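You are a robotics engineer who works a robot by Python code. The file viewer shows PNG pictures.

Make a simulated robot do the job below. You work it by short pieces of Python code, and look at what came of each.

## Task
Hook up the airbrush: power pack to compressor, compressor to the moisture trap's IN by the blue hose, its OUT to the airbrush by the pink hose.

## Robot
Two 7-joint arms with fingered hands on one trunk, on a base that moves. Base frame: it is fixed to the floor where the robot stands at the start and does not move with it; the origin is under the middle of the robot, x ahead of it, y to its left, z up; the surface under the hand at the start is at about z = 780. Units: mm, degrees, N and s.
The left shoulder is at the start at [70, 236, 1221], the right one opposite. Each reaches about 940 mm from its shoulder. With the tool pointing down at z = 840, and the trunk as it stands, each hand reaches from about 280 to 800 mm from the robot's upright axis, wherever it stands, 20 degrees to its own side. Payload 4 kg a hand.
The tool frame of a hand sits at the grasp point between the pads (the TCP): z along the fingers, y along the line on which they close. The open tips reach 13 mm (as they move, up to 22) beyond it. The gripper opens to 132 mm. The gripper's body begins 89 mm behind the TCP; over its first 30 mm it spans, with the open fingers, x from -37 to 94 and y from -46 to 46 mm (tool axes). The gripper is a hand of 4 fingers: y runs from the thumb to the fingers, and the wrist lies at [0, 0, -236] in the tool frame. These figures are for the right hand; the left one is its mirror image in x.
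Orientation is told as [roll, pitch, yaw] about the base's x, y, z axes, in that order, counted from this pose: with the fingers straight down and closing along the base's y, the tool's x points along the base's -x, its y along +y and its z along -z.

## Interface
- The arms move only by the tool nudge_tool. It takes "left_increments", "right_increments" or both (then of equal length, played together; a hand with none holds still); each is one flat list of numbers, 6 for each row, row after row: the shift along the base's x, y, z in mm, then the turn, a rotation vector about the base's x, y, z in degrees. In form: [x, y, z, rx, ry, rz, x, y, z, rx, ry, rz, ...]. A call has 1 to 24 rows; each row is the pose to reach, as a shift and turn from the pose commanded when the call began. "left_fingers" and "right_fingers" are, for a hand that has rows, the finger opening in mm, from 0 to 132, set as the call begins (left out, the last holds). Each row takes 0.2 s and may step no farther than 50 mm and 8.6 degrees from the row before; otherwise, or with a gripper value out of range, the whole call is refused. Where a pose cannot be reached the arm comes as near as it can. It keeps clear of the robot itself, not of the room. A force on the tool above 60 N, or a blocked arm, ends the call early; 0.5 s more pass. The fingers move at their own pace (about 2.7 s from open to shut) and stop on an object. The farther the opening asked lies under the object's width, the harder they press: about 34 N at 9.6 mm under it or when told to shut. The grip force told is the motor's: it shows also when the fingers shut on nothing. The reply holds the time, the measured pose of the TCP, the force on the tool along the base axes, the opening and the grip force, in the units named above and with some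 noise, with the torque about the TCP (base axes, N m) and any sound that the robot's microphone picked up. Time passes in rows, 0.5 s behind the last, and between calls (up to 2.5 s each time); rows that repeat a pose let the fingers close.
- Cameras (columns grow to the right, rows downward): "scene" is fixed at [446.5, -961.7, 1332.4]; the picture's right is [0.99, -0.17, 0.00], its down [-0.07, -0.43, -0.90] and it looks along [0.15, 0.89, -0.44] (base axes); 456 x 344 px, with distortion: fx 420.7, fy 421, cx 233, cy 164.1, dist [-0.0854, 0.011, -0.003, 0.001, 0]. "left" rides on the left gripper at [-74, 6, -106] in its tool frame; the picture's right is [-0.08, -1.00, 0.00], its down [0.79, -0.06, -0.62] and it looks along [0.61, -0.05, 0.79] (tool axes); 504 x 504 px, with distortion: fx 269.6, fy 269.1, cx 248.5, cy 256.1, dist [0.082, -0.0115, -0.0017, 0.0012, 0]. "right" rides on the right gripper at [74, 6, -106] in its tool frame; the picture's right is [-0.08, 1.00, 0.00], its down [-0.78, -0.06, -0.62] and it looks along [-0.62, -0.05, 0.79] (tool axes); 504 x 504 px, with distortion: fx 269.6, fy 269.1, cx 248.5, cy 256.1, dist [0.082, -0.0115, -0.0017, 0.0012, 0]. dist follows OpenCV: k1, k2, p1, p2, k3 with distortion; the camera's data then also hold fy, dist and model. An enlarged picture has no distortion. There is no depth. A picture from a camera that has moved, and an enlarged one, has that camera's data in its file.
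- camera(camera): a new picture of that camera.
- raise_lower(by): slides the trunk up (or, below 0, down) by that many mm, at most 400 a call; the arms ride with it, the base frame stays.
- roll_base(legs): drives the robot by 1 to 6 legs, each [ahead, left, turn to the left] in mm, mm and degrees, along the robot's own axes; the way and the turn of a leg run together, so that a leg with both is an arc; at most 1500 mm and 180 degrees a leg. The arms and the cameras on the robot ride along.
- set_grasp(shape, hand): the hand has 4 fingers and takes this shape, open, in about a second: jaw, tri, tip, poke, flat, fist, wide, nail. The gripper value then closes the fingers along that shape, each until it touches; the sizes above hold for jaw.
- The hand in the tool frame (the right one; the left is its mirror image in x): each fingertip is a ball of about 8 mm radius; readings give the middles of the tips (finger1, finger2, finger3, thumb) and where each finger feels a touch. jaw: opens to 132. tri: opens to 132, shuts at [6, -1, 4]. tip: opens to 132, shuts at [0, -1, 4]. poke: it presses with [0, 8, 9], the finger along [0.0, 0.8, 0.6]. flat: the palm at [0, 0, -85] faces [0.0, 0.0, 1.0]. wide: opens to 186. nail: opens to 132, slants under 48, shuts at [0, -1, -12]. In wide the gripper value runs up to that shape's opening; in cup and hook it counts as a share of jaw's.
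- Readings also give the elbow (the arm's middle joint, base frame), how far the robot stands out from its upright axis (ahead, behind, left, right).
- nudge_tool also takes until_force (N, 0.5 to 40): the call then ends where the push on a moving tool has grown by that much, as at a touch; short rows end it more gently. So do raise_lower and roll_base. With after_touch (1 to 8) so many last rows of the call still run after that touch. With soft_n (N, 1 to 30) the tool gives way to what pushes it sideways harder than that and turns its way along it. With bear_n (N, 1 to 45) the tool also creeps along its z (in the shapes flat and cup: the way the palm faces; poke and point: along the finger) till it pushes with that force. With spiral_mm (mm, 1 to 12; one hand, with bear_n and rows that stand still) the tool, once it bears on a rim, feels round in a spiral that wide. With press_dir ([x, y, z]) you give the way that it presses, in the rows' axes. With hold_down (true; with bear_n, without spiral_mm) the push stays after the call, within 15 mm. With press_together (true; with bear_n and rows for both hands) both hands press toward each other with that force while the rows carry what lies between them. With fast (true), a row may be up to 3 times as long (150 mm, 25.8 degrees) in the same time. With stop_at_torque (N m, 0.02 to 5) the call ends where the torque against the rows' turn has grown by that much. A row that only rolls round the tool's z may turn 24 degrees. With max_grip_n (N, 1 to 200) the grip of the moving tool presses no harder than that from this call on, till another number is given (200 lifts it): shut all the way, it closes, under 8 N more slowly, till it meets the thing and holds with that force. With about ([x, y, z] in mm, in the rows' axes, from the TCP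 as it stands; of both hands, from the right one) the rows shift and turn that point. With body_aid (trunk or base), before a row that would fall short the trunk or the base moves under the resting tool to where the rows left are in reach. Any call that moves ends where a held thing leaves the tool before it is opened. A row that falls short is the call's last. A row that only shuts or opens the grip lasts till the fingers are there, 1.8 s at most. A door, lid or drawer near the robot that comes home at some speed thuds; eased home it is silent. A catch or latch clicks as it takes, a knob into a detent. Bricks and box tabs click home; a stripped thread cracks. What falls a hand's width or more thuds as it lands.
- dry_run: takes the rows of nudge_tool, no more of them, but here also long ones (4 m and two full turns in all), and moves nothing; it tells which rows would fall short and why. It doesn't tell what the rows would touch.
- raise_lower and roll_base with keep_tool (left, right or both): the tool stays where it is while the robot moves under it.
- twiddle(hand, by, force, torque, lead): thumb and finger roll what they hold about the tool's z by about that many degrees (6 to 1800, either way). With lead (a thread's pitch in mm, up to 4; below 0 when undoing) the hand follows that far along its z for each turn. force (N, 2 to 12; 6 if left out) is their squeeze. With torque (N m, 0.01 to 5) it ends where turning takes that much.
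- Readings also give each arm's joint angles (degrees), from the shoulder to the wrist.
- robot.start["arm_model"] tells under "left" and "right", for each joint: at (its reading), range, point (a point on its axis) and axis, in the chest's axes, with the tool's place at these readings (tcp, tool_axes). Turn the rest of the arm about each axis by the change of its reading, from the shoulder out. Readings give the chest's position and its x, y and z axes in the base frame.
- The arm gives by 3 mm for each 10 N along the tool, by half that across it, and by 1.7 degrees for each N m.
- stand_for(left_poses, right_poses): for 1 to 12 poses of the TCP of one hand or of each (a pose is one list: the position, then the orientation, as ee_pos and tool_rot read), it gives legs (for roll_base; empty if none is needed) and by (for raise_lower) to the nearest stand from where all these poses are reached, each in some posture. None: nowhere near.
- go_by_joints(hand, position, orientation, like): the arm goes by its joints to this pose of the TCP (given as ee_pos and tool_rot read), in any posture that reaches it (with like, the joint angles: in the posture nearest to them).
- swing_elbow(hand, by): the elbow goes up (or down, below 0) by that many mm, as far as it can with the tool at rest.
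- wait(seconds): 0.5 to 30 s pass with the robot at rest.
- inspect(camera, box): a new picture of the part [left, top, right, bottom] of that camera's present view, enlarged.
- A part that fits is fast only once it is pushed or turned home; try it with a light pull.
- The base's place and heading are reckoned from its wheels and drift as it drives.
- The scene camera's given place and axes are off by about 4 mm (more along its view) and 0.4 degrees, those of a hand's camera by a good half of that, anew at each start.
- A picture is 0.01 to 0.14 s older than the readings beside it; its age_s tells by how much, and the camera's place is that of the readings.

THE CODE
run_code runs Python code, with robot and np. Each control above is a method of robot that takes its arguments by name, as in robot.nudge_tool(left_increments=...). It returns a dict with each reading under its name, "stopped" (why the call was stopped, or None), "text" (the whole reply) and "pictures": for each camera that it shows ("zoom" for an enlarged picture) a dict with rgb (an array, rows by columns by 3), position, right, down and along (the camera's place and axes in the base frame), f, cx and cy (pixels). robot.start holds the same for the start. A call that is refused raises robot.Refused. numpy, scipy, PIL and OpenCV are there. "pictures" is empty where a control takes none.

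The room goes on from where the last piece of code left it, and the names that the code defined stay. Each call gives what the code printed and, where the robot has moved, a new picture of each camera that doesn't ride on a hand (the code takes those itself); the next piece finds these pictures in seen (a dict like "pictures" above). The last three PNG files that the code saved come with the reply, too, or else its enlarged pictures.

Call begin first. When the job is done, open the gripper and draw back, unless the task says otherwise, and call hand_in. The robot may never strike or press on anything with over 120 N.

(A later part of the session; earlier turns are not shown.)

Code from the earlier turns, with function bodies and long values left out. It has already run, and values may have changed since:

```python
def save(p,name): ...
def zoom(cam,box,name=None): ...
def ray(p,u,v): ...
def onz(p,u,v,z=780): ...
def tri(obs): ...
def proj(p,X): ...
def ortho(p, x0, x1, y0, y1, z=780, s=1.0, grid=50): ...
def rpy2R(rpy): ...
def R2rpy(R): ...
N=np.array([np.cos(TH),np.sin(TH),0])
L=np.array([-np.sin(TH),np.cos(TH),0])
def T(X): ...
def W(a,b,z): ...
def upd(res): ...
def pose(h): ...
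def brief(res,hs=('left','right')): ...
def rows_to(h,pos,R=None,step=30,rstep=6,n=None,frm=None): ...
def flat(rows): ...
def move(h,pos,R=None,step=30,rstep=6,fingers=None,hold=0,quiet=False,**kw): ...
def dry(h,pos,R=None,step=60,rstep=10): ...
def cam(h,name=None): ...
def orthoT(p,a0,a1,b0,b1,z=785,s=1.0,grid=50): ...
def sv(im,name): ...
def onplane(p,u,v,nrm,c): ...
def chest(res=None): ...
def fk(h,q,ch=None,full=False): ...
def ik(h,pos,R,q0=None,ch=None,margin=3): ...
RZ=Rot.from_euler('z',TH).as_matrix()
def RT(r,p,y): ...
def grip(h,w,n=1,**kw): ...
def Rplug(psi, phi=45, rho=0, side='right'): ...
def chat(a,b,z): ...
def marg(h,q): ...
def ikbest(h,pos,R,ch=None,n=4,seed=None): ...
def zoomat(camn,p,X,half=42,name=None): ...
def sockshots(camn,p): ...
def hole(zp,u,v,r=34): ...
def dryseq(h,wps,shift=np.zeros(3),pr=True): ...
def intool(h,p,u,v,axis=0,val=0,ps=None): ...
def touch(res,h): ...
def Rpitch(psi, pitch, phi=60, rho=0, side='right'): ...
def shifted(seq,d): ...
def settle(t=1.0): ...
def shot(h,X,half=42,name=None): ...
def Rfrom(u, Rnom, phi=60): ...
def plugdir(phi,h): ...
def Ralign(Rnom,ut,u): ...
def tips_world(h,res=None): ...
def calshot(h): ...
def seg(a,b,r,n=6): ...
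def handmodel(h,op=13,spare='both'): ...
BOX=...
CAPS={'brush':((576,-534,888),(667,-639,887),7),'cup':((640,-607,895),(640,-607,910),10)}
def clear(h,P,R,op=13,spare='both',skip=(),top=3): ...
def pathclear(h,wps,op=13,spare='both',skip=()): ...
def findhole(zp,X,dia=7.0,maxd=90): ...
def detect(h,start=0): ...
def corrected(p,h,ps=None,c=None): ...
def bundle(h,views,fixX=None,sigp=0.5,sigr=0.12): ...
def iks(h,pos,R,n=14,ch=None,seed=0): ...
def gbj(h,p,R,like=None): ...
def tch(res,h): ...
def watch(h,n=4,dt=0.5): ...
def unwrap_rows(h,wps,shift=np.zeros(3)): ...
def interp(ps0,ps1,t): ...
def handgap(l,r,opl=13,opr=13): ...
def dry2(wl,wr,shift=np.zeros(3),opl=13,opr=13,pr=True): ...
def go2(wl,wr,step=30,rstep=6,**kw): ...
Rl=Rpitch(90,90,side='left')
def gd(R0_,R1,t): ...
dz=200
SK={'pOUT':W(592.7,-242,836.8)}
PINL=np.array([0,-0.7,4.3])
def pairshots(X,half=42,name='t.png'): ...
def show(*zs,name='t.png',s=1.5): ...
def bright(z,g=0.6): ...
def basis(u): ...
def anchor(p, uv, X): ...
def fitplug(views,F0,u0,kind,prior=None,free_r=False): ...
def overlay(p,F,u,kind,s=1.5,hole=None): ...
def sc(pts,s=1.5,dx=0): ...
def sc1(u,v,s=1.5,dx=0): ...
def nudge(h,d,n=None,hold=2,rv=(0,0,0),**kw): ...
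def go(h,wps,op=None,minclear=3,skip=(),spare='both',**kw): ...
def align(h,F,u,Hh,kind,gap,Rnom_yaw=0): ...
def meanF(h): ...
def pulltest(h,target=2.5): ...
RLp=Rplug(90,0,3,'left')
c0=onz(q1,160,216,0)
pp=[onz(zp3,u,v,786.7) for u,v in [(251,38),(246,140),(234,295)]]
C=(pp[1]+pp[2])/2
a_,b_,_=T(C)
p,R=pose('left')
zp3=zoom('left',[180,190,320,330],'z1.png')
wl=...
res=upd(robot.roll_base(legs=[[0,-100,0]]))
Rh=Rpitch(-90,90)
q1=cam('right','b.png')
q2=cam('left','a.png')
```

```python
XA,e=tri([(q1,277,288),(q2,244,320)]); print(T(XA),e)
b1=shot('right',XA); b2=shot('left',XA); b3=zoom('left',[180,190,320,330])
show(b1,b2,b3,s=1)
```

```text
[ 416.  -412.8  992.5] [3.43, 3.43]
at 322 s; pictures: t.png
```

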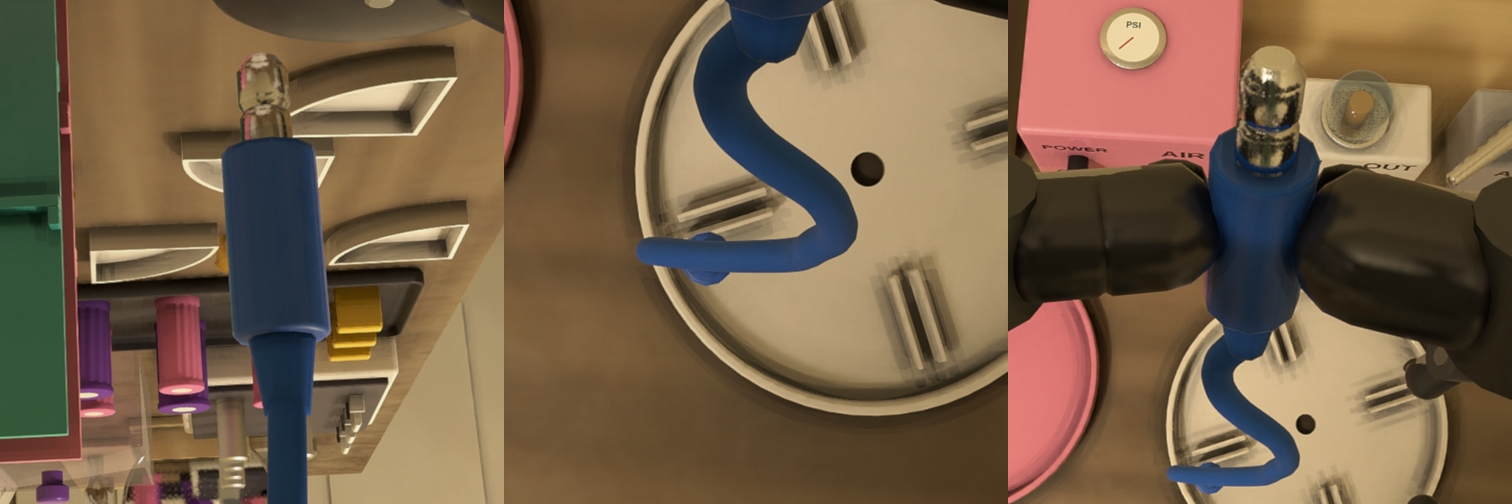

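```python
b1c=corrected(b1,'right')
Xm,e=tri([(b1c,275,245),(b2,203+8.5,258+7.5)]); print(T(Xm),e)
ptsA=[onplane(b1c,u,v,L,Xm@L) for u,v in [(262,57),(267,152),(282,335),(288,410)]]; print([T(x) for x in ptsA])
uA=ptsA[0]-ptsA[3]; uA/=np.linalg.norm(uA); print(RZ.T@uA)
Rg=Ralign(Rh,plugdir(60,'right'),uA); G=ptsA[1]-uA*19.5; PIN=np.array([0,0,4.2]); Pg=G-Rg@PIN; print(T(Pg))
go('right',[(Pg+W(0,-35,0),Rg)],step=25)
move('right',Pg,Rg,step=8,hold=4,fingers=26,quiet=True); move('right',Pg,Rg,hold=3)
zg=zoom('right',[182,160,322,300]); zl=shot('left',G,half=42)
show(zg,zl)
```

```text
[ 412.7 -402.8  991.3] [0.54, 0.54]
[array([ 412. , -402.8,  964.1]), array([ 412.3, -402.8,  978.2]), array([ 412.2, -402.8, 1003.5]), array([ 412.2, -402.8, 1013.3])]
[-4.01356608e-03  4.80731890e-16 -9.99991946e-01]
[ 412.4 -404.9 1001.3]
right T [ 411.9 -438.9 1000.9] rot [0.4, -30.4, 112.3] F [-0.3 -0.3  0.7] M [0.02, -0.01, -0.03] w 40.8 g 0.1
  > left_touch: [-, [-0.2, 5.6, -11.2], -, [-0.3, -8.5, -11.5]]
  > right joints allow a turn about the tool's z of: [230.0, -160.0]
right T [ 410.9 -405.  1001.1] rot [0.2, -29.9, 112.4] F [-1.4  0.9  0.2] M [-0.02, -0.01, 0.01] w 26.1 g 0.1
  > left_mean force: [-0.29, -0.21, -0.27]
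  > left_touch: [-, [-0.7, 5.6, -11.2], -, [-0.1, -7.6, -11.9]]
  > right_mean force: [-0.49, -0.05, -0.32]
  > right joints allow a turn about the tool's z of: [220.0, -160.0]
at 326 s; pictures: scene, t.png
```

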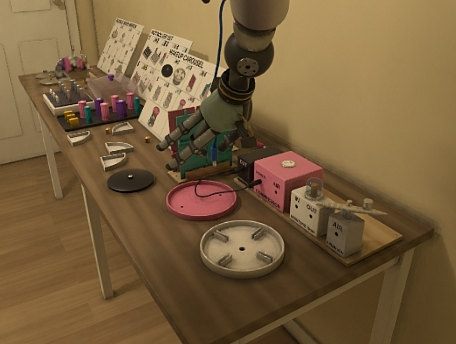

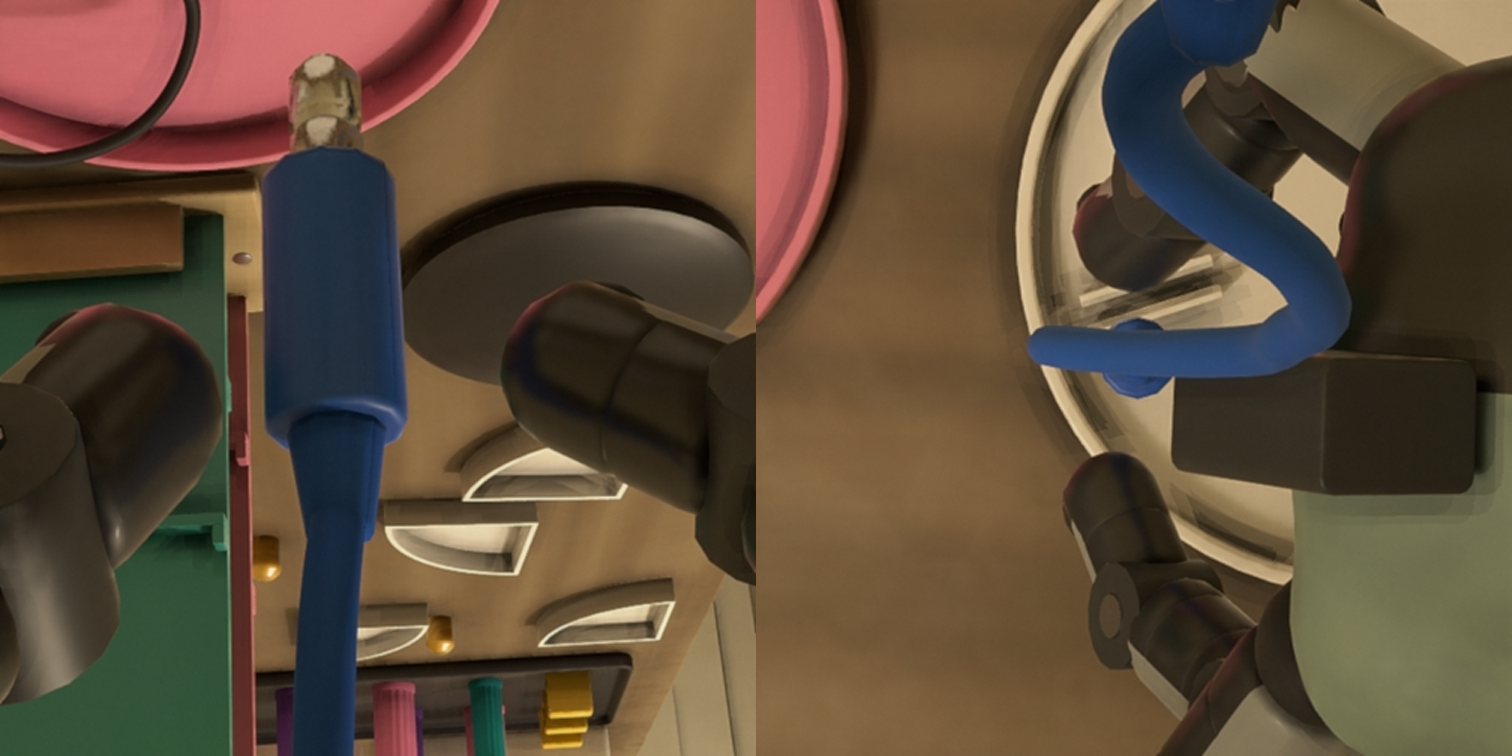

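```python
nudge('right',(2.2,-3.8,0),n=1,hold=3)
zg=zoom('right',[182,160,322,300]); zl=shot('left',G,half=42)
show(zg,zl)
```

```text
at 327 s; pictures: scene, t.png
```

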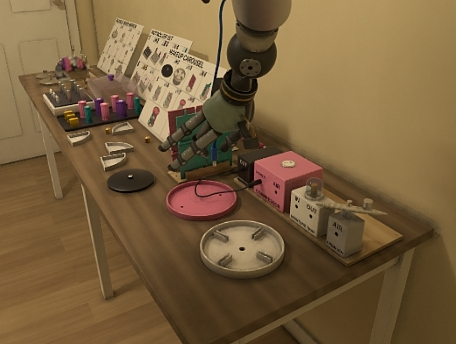

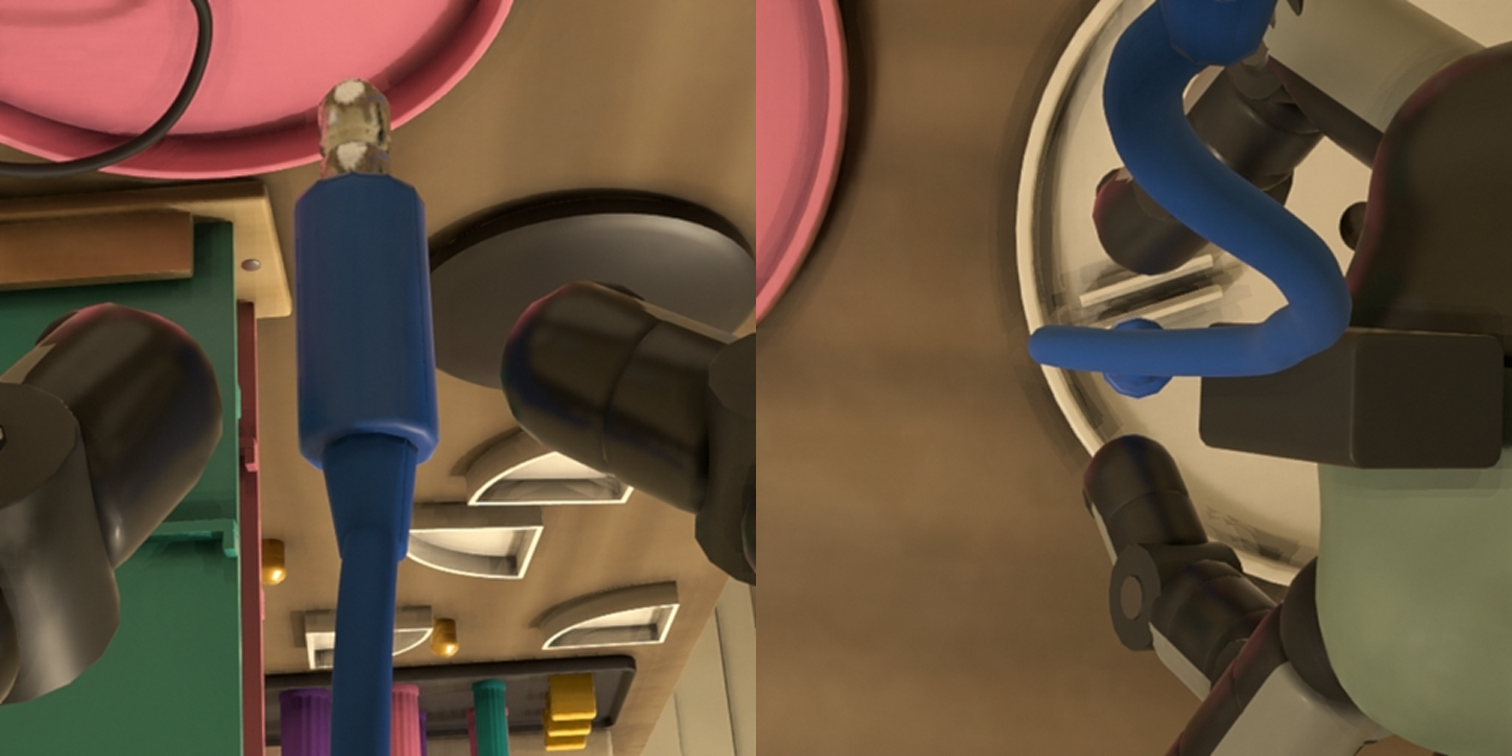

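```python
res=grip('right',0,n=1,max_grip_n=6); brief(res,['right']); touch(res,'right')
zgA=zoom('right',[182,160,322,300],'z1.png')
assert res['right_gripper_width']>6
db=-103
wr=[(W(440,-400+db,1090),Rpitch(-70,60)),(W(460,-430+db,1190),Rpitch(-35,25)),(W(480,-400+db,1260),Rpitch(0,5)),(W(480,-380+db,1275),Rpitch(0,5))]
wl=[(W(460,-240+db,1230),Rplug(0,45,0,'left')),(W(460,-220+db,1150),Rplug(10,35,-10,'left')),(W(460,-260+db,1090),Rplug(20,20,-25,'left')),(W(460,-320+db,1045),Rplug(30,10,-35,'left'))]
if dry2(wl,wr):
    go2(wl,wr,step=30,rstep=7)
    cam('right','b.png');cam('left','a.png')
```

```text
right T [ 413.2 -408.2  999.7] rot [0.2, -29.9, 112.4] F [-0.6 -0.3 -0.9] M [0.0, -0.04, 0.0] w 11.2 g 6.0
  > left_mean force: [0.01, -0.01, -0.3]
  > left_touch: [-, [0.1, 4.7, -10.6], -, [-0.2, -9.1, -12.1]]
  > right_mean force: [0.19, 0.12, 0.06]
  > right_touch: [-, [-0.4, 6.2, 4.4], -, [0.2, -7.0, 3.2]]
  > right joints allow a turn about the tool's z of: [220.0, -160.0]
['right_fingertips: [[23.5, 96.1, -5.8], [0.7, 11.4, 5.2], [-23.2, 94.1, -4.9], [0.5, -15.2, 3.3]]', 'right_touch: [-, [-0.4, 6.2, 4.4], -, [0.2, -7.0, 3.2]]']
every row is in reach
gap,dist [(33, 214), (26, 214), (29, 221), (69, 239)]
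L [('rack', 257, 28), ('rack', 173, 28), ('rack', 149, 44), ('rack', 151, 44)]
R [('white', 177, 36), ('dome', 219, 10), ('dome', 294, 10), ('dome', 345, 20)]
left T [ 459.2 -421.5 1045. ] rot [-35.6, -8.3, 58.3] F [ 0.7 -0.5  0. ] M [-0.03, -0.03, 0.0] w 7.6 g 7.5
right T [ 480.5 -481.8 1276.1] rot [-0.3, 54.9, -157.9] F [-0.3 -0.4  0.2] M [0.01, 0.02, -0.02] w 10.7 g 5.6
  > left_touch: [-, [0.6, 5.2, -10.7], -, [0.2, -7.3, -12.0]]
  > right_touch: [-, [-0.4, 6.1, 5.3], -, [0.2, -6.3, 2.5]]
  > left joints allow a turn about the tool's z of: [110.0, -330.0]
  > right joints allow a turn about the tool's z of: [260.0, -100.0]
[94.8, 18.2, -122.2, 98.8, -27.9, -20.6, -74.0] [126.5, 21.8, -123.1, 123.9, -65.3, -36.1, -80.1]
at 335 s; pictures: scene, z1.png, b.png, a.png
```

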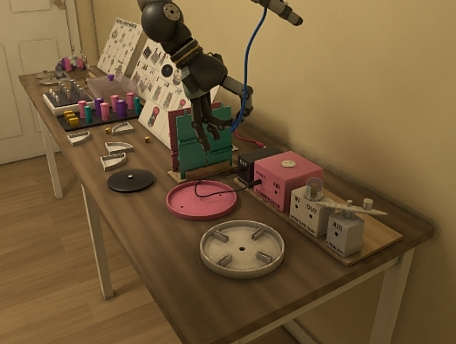

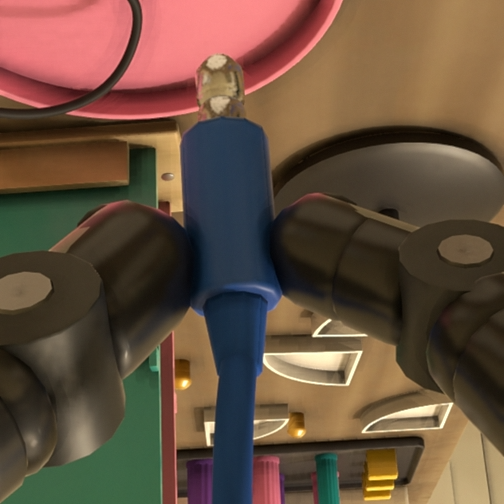

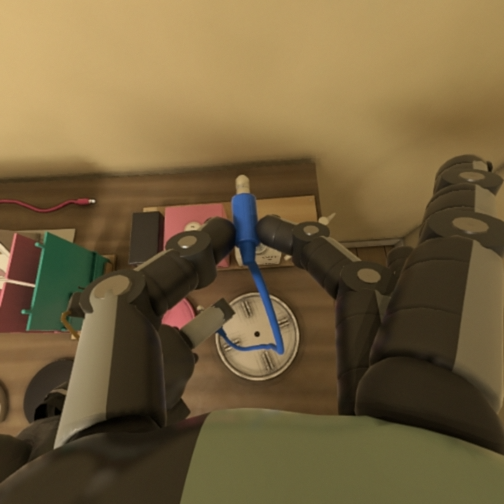

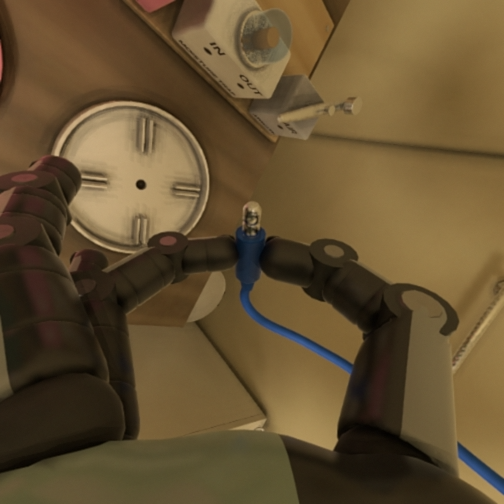

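```python
zg3=zoom('right',[182,160,322,300])
res=grip('right',0,n=1,max_grip_n=12)
res=upd(robot.nudge_tool(left_increments=[0.]*6,left_fingers=45,max_grip_n=200)); brief(res)
move('left',W(440,-270+db,1040),None,quiet=True)
upd(robot.set_grasp(shape='tip',hand='left'))
res=move('left',W(425,-290+db,990),Rl,rstep=8,fingers=40); brief(res,['right'])
q1=cam('left','a.png');q2=cam('right','b.png')
zg4=zoom('right',[182,160,322,300]); zg4['pose']=pose('right')
show(zgA,zg3,zg4,s=1)
```

```text
left T [ 458.9 -421.6 1045.1] rot [-35.6, -8.3, 58.3] F [-0.2 -0.  -0.3] M [0.0, -0.02, -0.01] w 47.2 g 0.0
right T [ 480.5 -481.6 1276.1] rot [-0.3, 54.9, -157.9] F [ 0.5 -0.8 -1. ] M [0.0, 0.02, 0.02] w 9.5 g 12.3
  > left_mean force: [-0.01, 0.17, 0.06]
  > right_mean force: [-0.2, -0.14, -0.33]
  > right_touch: [-, [0.3, 6.4, 5.4], -, [0.1, -7.6, 3.0]]
  > left joints allow a turn about the tool's z of: [110.0, -330.0]
left T [ 424.5 -393.5  989.2] rot [0.7, 30.1, 113.1] F [1.  0.3 0.1] M [-0.03, -0.03, 0.04] w 37.7 g 0.1
  > right_touch: [-, [0.2, 6.3, 4.9], -, [-0.1, -7.3, 3.3]]
  > left joints allow a turn about the tool's z of: [160.0, -230.0]
right T [ 480.6 -481.7 1275.7] rot [-0.2, 54.9, -157.8] F [ 0.8  0.5 -0.9] M [0.0, 0.01, 0.0] w 9.5 g 12.4
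  > right_touch: [-, [0.2, 6.3, 4.9], -, [-0.1, -7.3, 3.3]]
  > left joints allow a turn about the tool's z of: [160.0, -230.0]
at 342 s; pictures: scene, a.png, b.png, t.png
```

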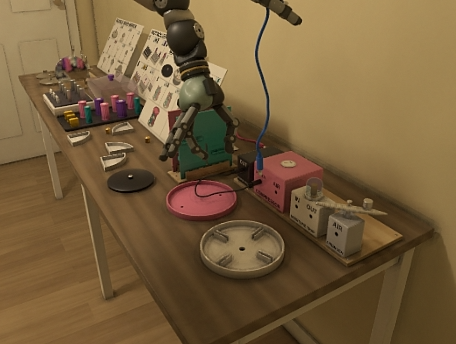

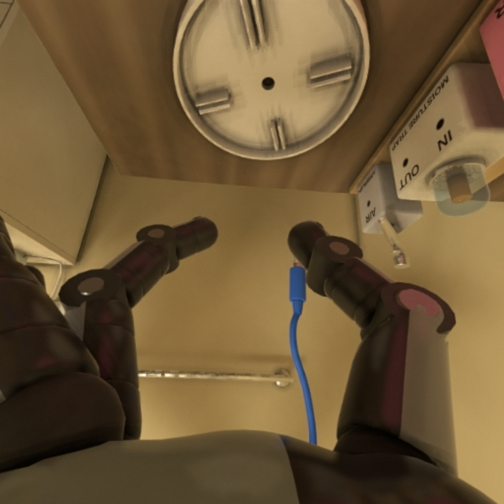

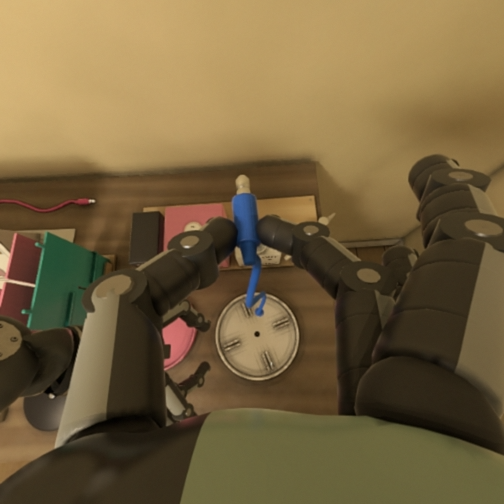

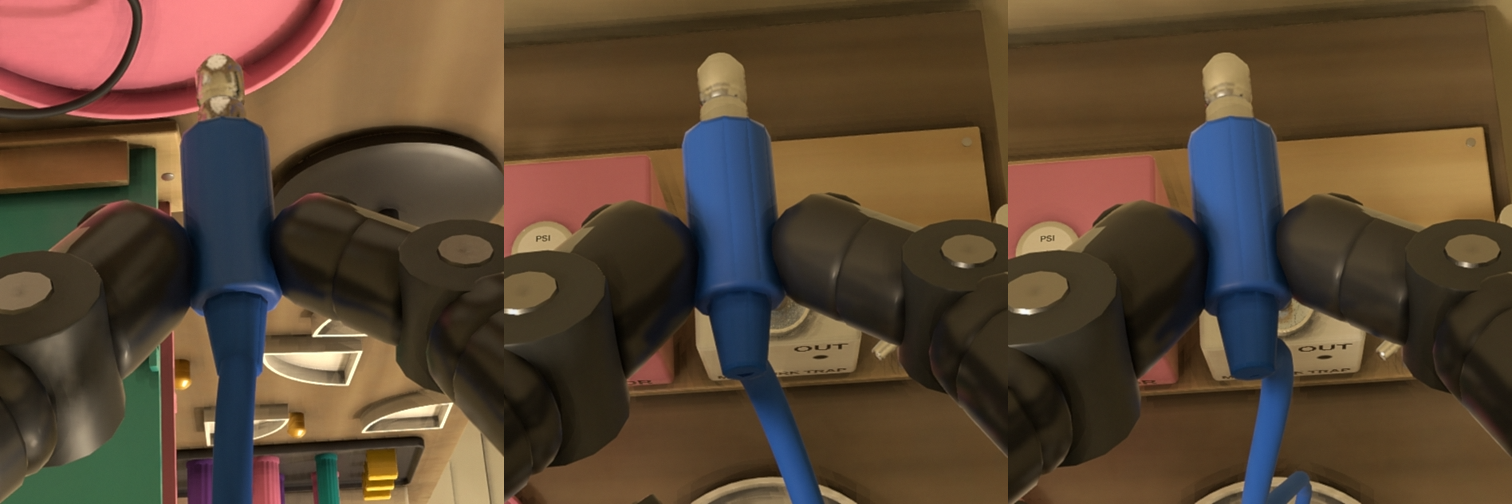

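```python
XB,e=tri([(q1,297,285),(corrected(q2,'right',pose('right')),260,311)]); print(T(XB),e)
move('left',W(XB@N-3,-290+db,985),Rl,quiet=True,hold=2)
b1=shot('left',XB); b2=shot('right',XB)
show(b1,b2,s=1.5)
```

```text
[ 470.6 -481.1  984.8] [0.97, 0.97]
at 346 s; pictures: scene, t.png
```

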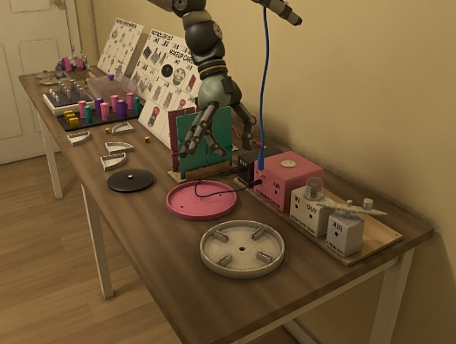

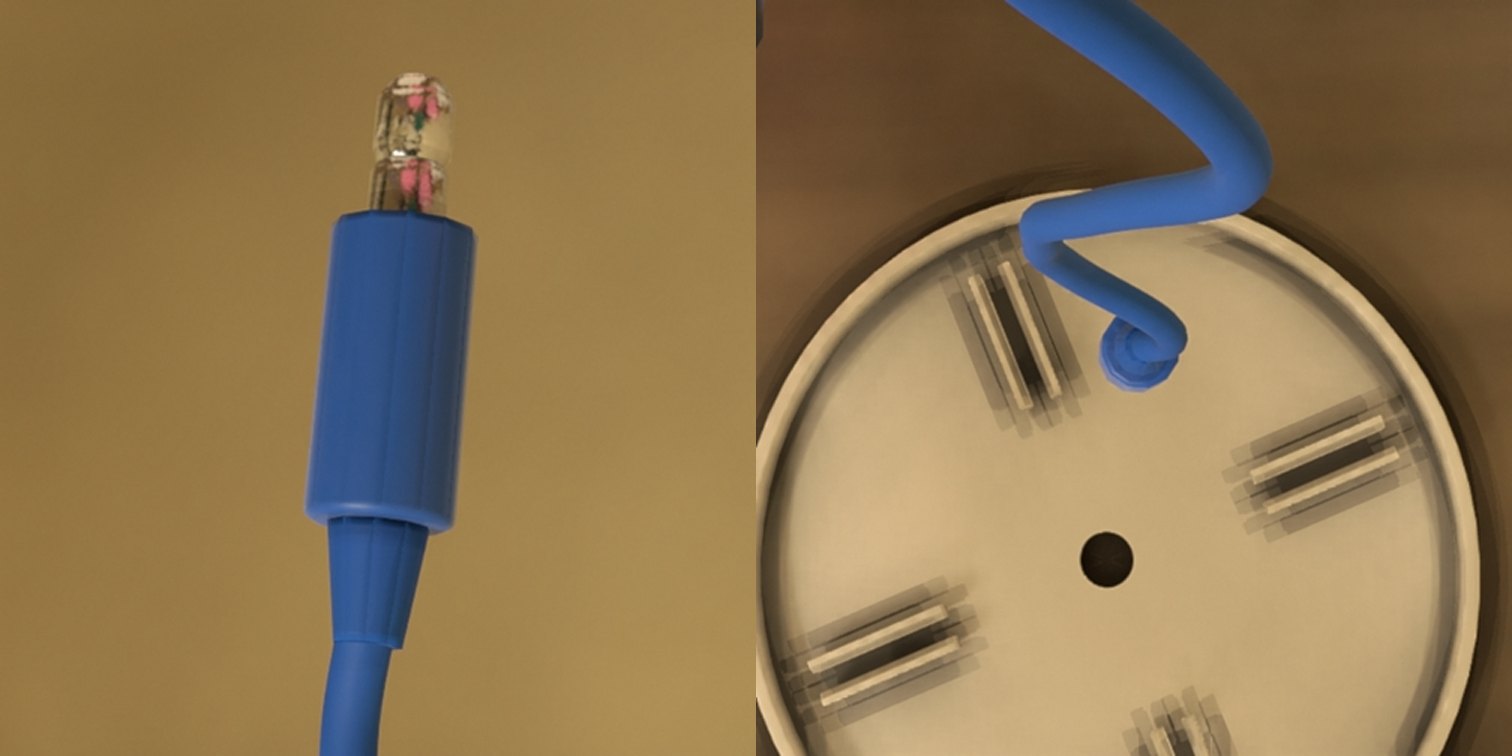

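```python
b2c=corrected(b2,'right')
Xr,e=tri([(b1,*sc1(380,517)),(b2c,*sc1(1139,353,dx=756))]); print(T(Xr),e)
ptsB=[onplane(b1,*sc1(u,v),L,Xr@L) for u,v in [(417,78),(405,228),(380,517),(368,643)]]; print([T(x) for x in ptsB])
uB=ptsB[0]-ptsB[3]; uB/=np.linalg.norm(uB); print(RZ.T@uB)
RgL=Ralign(Rl,plugdir(60,'left'),uB); GB=ptsB[1]-uB*19.5; PgL=GB-RgL@np.array([0,-0.3,4.0])+W(0,1.6,0.5); print(T(PgL))
go('left',[(PgL+W(0,35,0),RgL)],step=25)
move('left',PgL,RgL,step=8,hold=4,fingers=27,quiet=True); move('left',PgL,RgL,hold=3)
zgl=zoom('left',[178,160,318,300]); zr=shot('right',GB,half=42)
show(zgl,zr)
```

```text
[ 471.1 -481.8  996.4] [0.4, 0.4]
[array([ 473.2, -481.8,  955.7]), array([ 472.7, -481.8,  970.3]), array([ 471.4, -481.8,  996.5]), array([ 470.9, -481.8, 1007.2])]
[ 4.64515863e-02  2.52326774e-16 -9.98920542e-01]
[ 471.3 -478.2  993.7]
left T [ 470.3 -444.8  992.7] rot [-3.1, 29.8, 110.9] F [0.4 0.1 0.1] M [0.02, -0.02, -0.02] w 40.0 g 0.1
  > right_touch: [-, [0.3, 6.2, 4.8], -, [0.9, -7.2, 2.8]]
  > left joints allow a turn about the tool's z of: [170.0, -270.0]
left T [ 470.2 -478.4  992.9] rot [-3.3, 30.5, 111.0] F [-0.3 -0.2 -0.3] M [-0.01, -0.01, -0.01] w 26.4 g 0.1
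  > left_mean force: [0.05, 0.47, -0.27]
  > right_mean force: [0.04, -0.5, -0.56]
  > right_touch: [-, [0.4, 5.3, 4.9], -, [0.1, -7.1, 3.2]]
  > left joints allow a turn about the tool's z of: [170.0, -270.0]
at 353 s; pictures: scene, t.png
```

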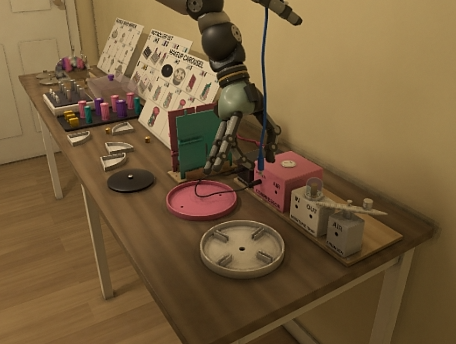

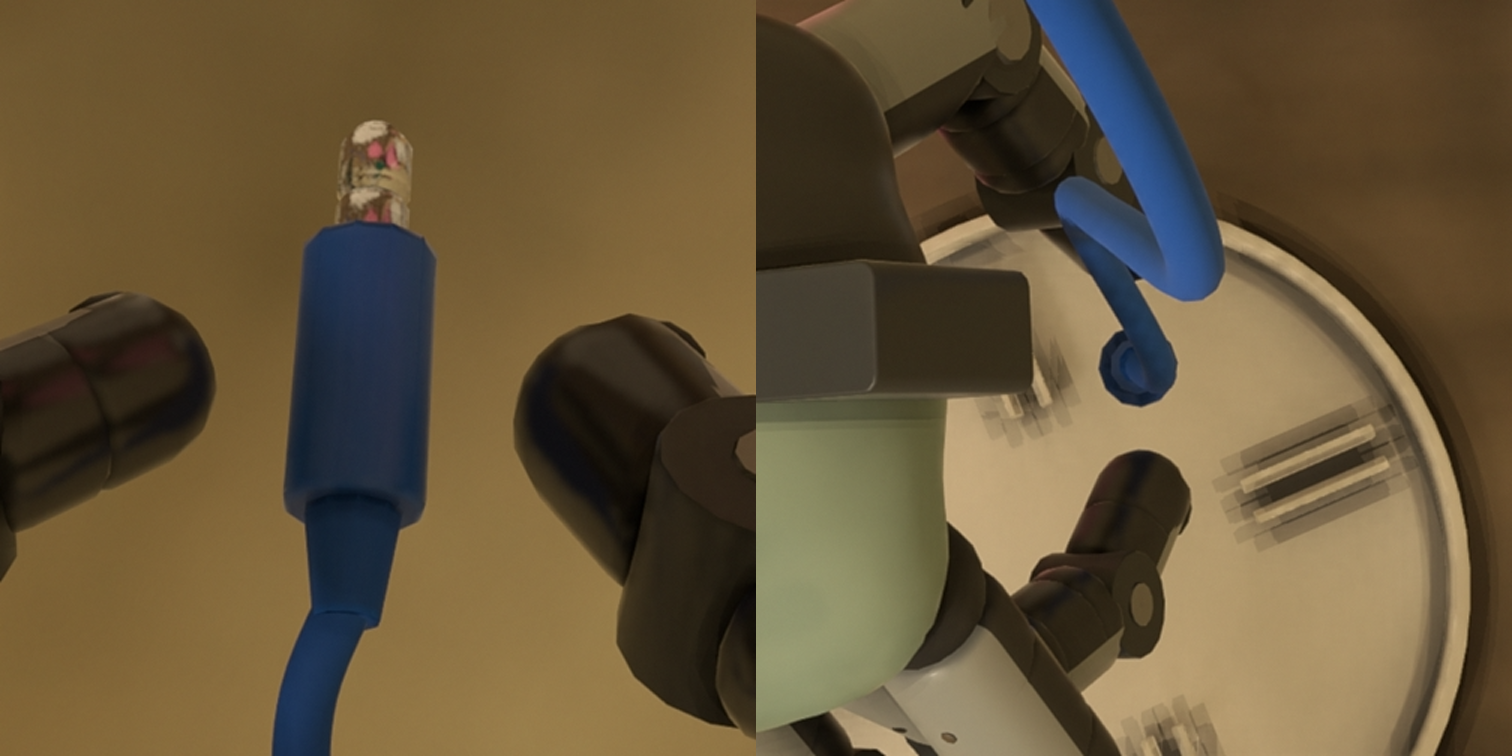

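```python
grip('right',0,n=1,max_grip_n=8)
nudge('left',(0,-0.6,4.0),n=1,hold=5)
zgl=zoom('left',[178,160,318,300]); zr=shot('right',GB,half=42)
settle(0.7)
zgl_=zoom('left',[178,160,318,300]); zr_=shot('right',GB,half=42)
sv(np.vstack([np.hstack([zgl['rgb'],zr['rgb']]),np.hstack([zgl_['rgb'],zr_['rgb']])]),'t.png')
```

```text
at 358 s; pictures: scene, t.png
```

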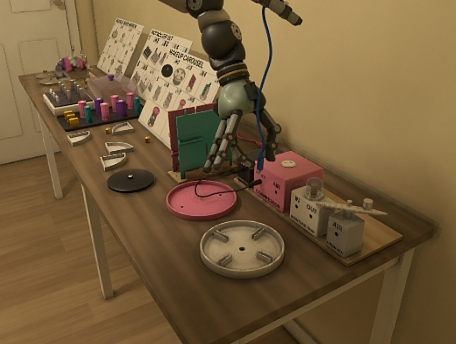

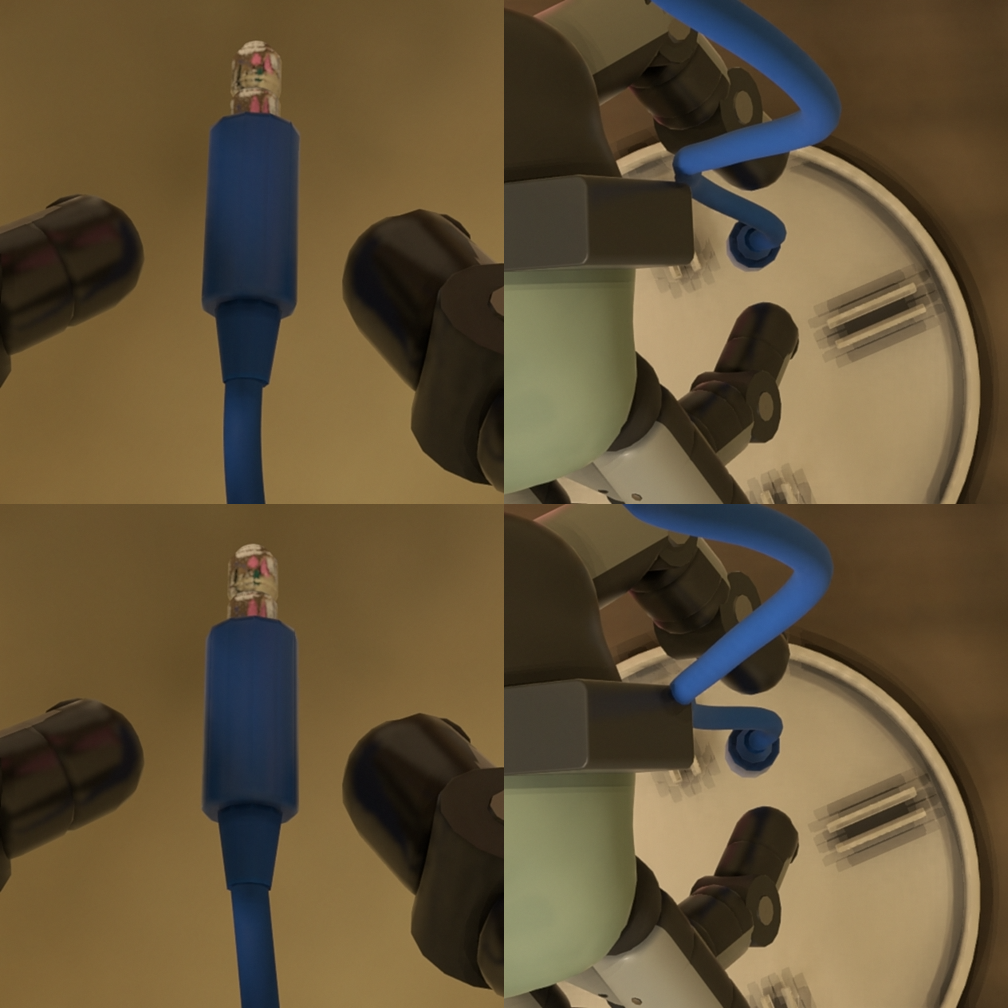

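```python
nudge('left',(0.8,1.4,0.3),n=1,hold=1,left_fingers=21)
zr=shot('right',GB,half=42)
res=grip('left',0,n=1,max_grip_n=8); brief(res); touch(res,'left')
zgl2=zoom('left',[178,160,318,300]); zr2=shot('right',GB,half=42)
show(zr,zr2,zgl2,s=1)
```

```text
left T [ 469.5 -478.   996.3] rot [-3.3, 30.5, 111.0] F [ 0.7  0.  -0.4] M [0.03, -0.01, 0.02] w 9.2 g 8.1
right T [ 480.5 -482.1 1276.4] rot [-0.5, 54.9, -158.0] F [-0.3 -0.4 -0.8] M [0.02, -0.03, -0.01] w 9.3 g 7.7
  > left_mean force: [-0.24, 0.15, -0.05]
  > left_touch: [-, [0.0, 4.8, 3.6], -, [0.5, -8.5, 2.6]]
  > right_mean force: [-0.2, 0.07, -0.55]
  > right_touch: [-, [0.9, 5.9, 5.3], -, [0.2, -6.9, 2.6]]
  > left joints allow a turn about the tool's z of: [170.0, -270.0]
['left_fingertips: [[-23.6, 92.3, -2.7], [0.6, 9.8, 3.8], [23.4, 94.0, -4.7], [0.0, -12.6, 3.0]]', 'left_touch: [-, [0.0, 4.8, 3.6], -, [0.5, -8.5, 2.6]]']
at 364 s; pictures: scene, t.png
```

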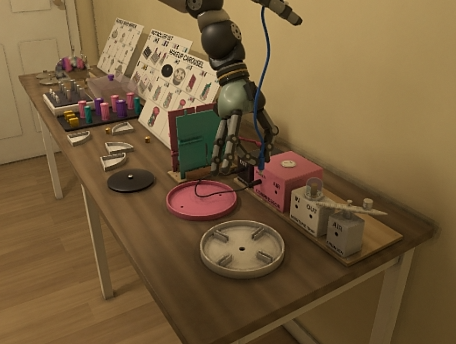

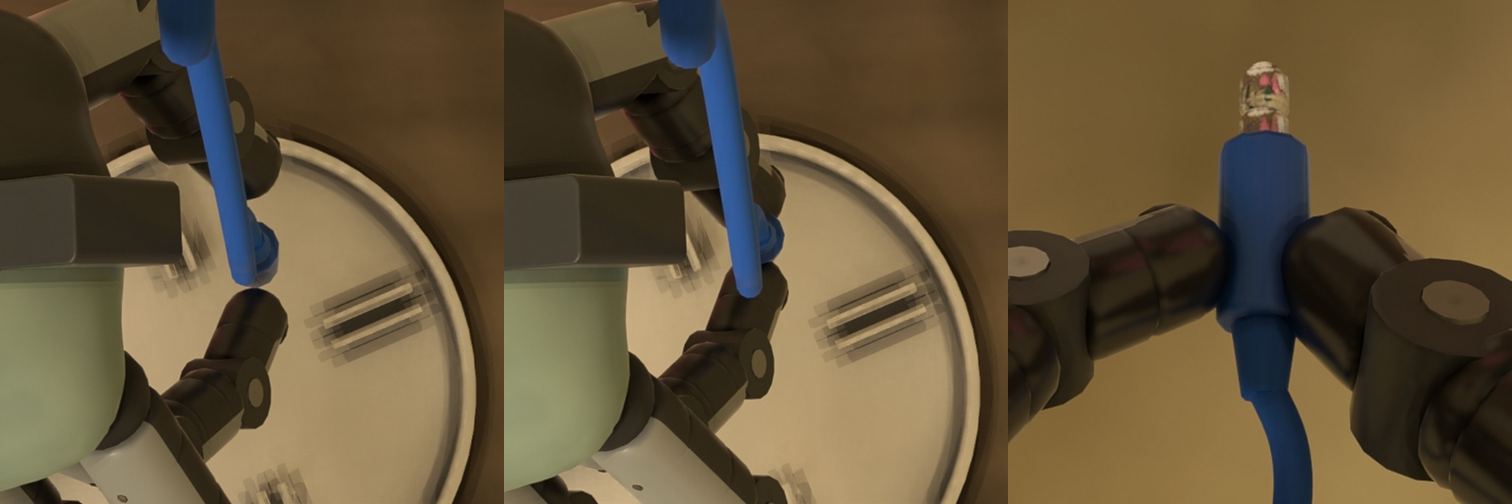

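```python
watch('left',3,0.5)
zgl3=zoom('left',[178,160,318,300]); zr3=shot('right',GB,half=42); zs_=zoom('scene',[215,130,285,183])
show(zr3,zgl3,np.pad(zs_['rgb'],((0,504-zs_['rgb'].shape[0]),(0,0),(0,0))),s=1)
```

```text
8.3 7.7 [0.1, 4.5, 3.9] [-0.2, -7.7, 3.6] [-0.2, 11.3, 5.2] [0.0, -12.6, 3.0] None
8.3 7.7 [0.2, 4.9, 4.0] [-0.1, -7.5, 2.3] [-0.2, 11.3, 5.2] [0.0, -12.6, 3.0] None
8.3 8.0 [-0.5, 5.4, 4.9] [-0.1, -8.8, 2.8] [-0.2, 11.3, 5.2] [0.0, -12.6, 3.0] None
at 368 s; pictures: scene, t.png
```

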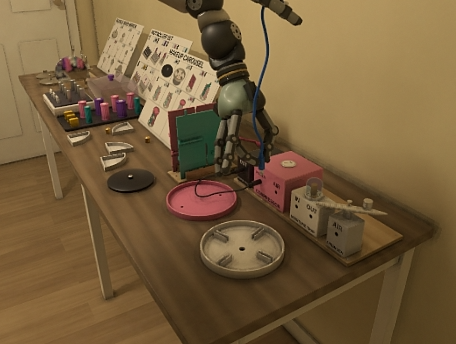

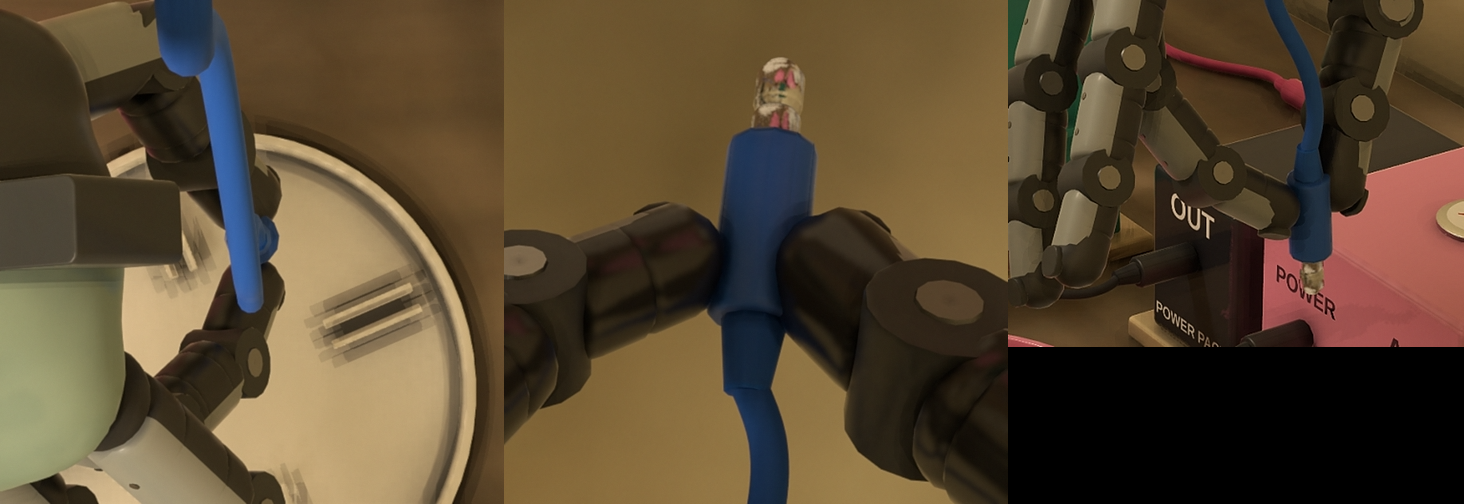

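```python
for k in ('pack','comp','trap','stand'): b=list(BOX[k]); b[0]=592.7; BOX[k]=tuple(b)
CAPS['plug1']=((593,-240,836),(557,-240,836),6.5); CAPS['plug2']=((593,-317,836),(557,-317,836),6.5); CAPS['cord2']=((557,-317,836),(500,-290,815),2.5)
for rho in (25,30,35,40):
    print(rho,clear('left',W(570,-381,839),Rplug(0,60,rho,'left'),13,'both',top=5))
RLi=Rplug(0,60,32,'left'); RRw=Rplug(25,60,0,'right'); l0=pose('left')
wl=[(W(470,-410,1055),gd(l0[1],RLi,0.3)),(W(490,-385,1080),gd(l0[1],RLi,0.65)),(W(510,-385,1080),RLi)]
wr=[(W(490,-540,1245),Rplug(10,60)),(W(495,-565,1180),Rplug(20,60)),(W(490,-560,1100),Rplug(22,60))]
dry2(wl,wr)
print(dry2(wl+[(W(577,-381,839+dz),RLi)],wr+[(W(505,-545,885+dz),Rplug(22,60))]))
print(clear('right',W(505,-545,885),Rplug(22,60)))
```

```text
25 [('comp', 0, 36), ('plug2', 5, 21), ('cord2', 9, 21), ('white', 21, 15), ('board', 33, 10)]
30 [('comp', 4, 36), ('plug2', 10, 21), ('cord2', 14, 21), ('white', 17, 15), ('board', 32, 10)]
35 [('comp', 8, 36), ('white', 12, 15), ('plug2', 16, 20), ('cord2', 20, 21), ('board', 31, 10)]
40 [('white', 9, 15), ('comp', 10, 0), ('plug2', 21, 20), ('cord2', 25, 21), ('board', 31, 10)]
every row is in reach
gap,dist [(32, 231), (26, 206), (24, 177)]
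L [('dome', 131, 10), ('dome', 175, 10), ('dome', 177, 10)]
R [('cup', 325, 20), ('cup', 260, 20), ('cup', 193, 20)]
every row is in reach
gap,dist [(32, 231), (26, 206), (24, 177), (23, 185)]
L [('dome', 131, 10), ('dome', 175, 10), ('dome', 177, 10), ('dome', 118, 13)]
R [('cup', 325, 20), ('cup', 260, 20), ('cup', 193, 20), ('cup', 171, 20)]
True
[('stand', 48, 36), ('brush', 51, 0), ('white', 66, 10)]
at 371 s; pictures: scene
```

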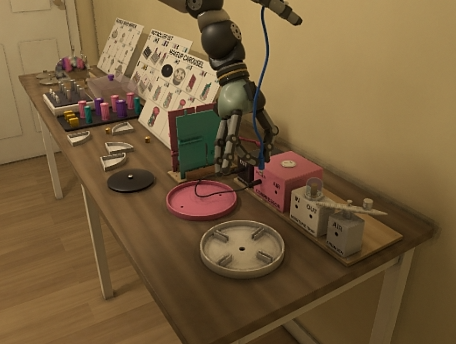

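```python
go2(wl,wr,step=30,rstep=7)
res=upd(robot.raise_lower(by=-200)); brief(res)
tipL=PINL+plugdir(60,'left')*33
HA=SK['AIR']+W(0,1,-1)
Pl=HA-N*18-RLi@tipL
go2([(Pl,RLi)],[(W(510,-542,885),Rplug(22,60))],step=15)
settle(0.5)
aL,aR=pairshots(HA-N*25,54)
show(bright(aL),bright(aR)); cam('right','b.png');
```

```text
left T [ 510.4 -384.9 1079.8] rot [51.5, -47.4, -20.1] F [-0.2  0.2 -0.1] M [-0.03, -0.01, -0.01] w 8.2 g 8.1
right T [ 491.3 -560.3 1100.8] rot [-0.1, 60.1, -135.3] F [-0.1 -0.3 -0.3] M [-0.01, 0.0, -0.03] w 9.3 g 8.5
  > left_touch: [-, [0.1, 4.9, 4.1], -, [-0.8, -7.6, 2.7]]
  > right_touch: [-, [-0.1, 6.0, 5.1], -, [0.3, -8.0, 3.4]]
  > left joints allow a turn about the tool's z of: [80.0, -260.0]
  > right joints allow a turn about the tool's z of: [360.0, 0.0]
[90.7, -18.8, -132.9, 76.5, -82.8, -47.4, -87.0] [100.8, 50.4, -145.1, 115.9, 17.7, -36.5, -173.0]
left T [ 511.5 -384.7  878.7] rot [51.5, -47.4, -20.0] F [ 0.6 -0.8  0.2] M [0.0, -0.02, -0.01] w 8.2 g 8.3
right T [ 491.1 -559.3  900.4] rot [-0.1, 60.1, -135.3] F [0.  0.6 0.2] M [0.02, 0.03, -0.04] w 9.3 g 7.7
  > left_touch: [-, [0.3, 4.5, 4.0], -, [0.4, -8.5, 3.3]]
  > right_touch: [-, [0.1, 6.0, 4.6], -, [0.3, -6.5, 2.6]]
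left T [ 536.6 -381.1  839.5] rot [51.5, -47.3, -20.3] F [0.3 0.2 0.5] M [-0.01, -0.04, -0.01] w 8.2 g 7.9
right T [ 511.2 -542.8  885.9] rot [-0.1, 60.0, -135.3] F [-0.5 -0.2  0. ] M [0.0, 0.01, 0.01] w 9.2 g 7.9
  > left_touch: [-, [0.2, 4.8, 3.6], -, [0.2, -7.6, 2.9]]
  > right_touch: [-, [-0.5, 5.7, 5.1], -, [-0.5, -7.1, 3.3]]
  > left joints allow a turn about the tool's z of: [80.0, -360.0]
  > right joints allow a turn about the tool's z of: [360.0, 0.0]
[83.3, -15.5, -130.6, 67.2, -73.7, -54.6, -101.2] [94.9, 48.0, -138.3, 111.1, 14.9, -36.3, -172.4]
at 386 s; pictures: scene, t.png, b.png
```

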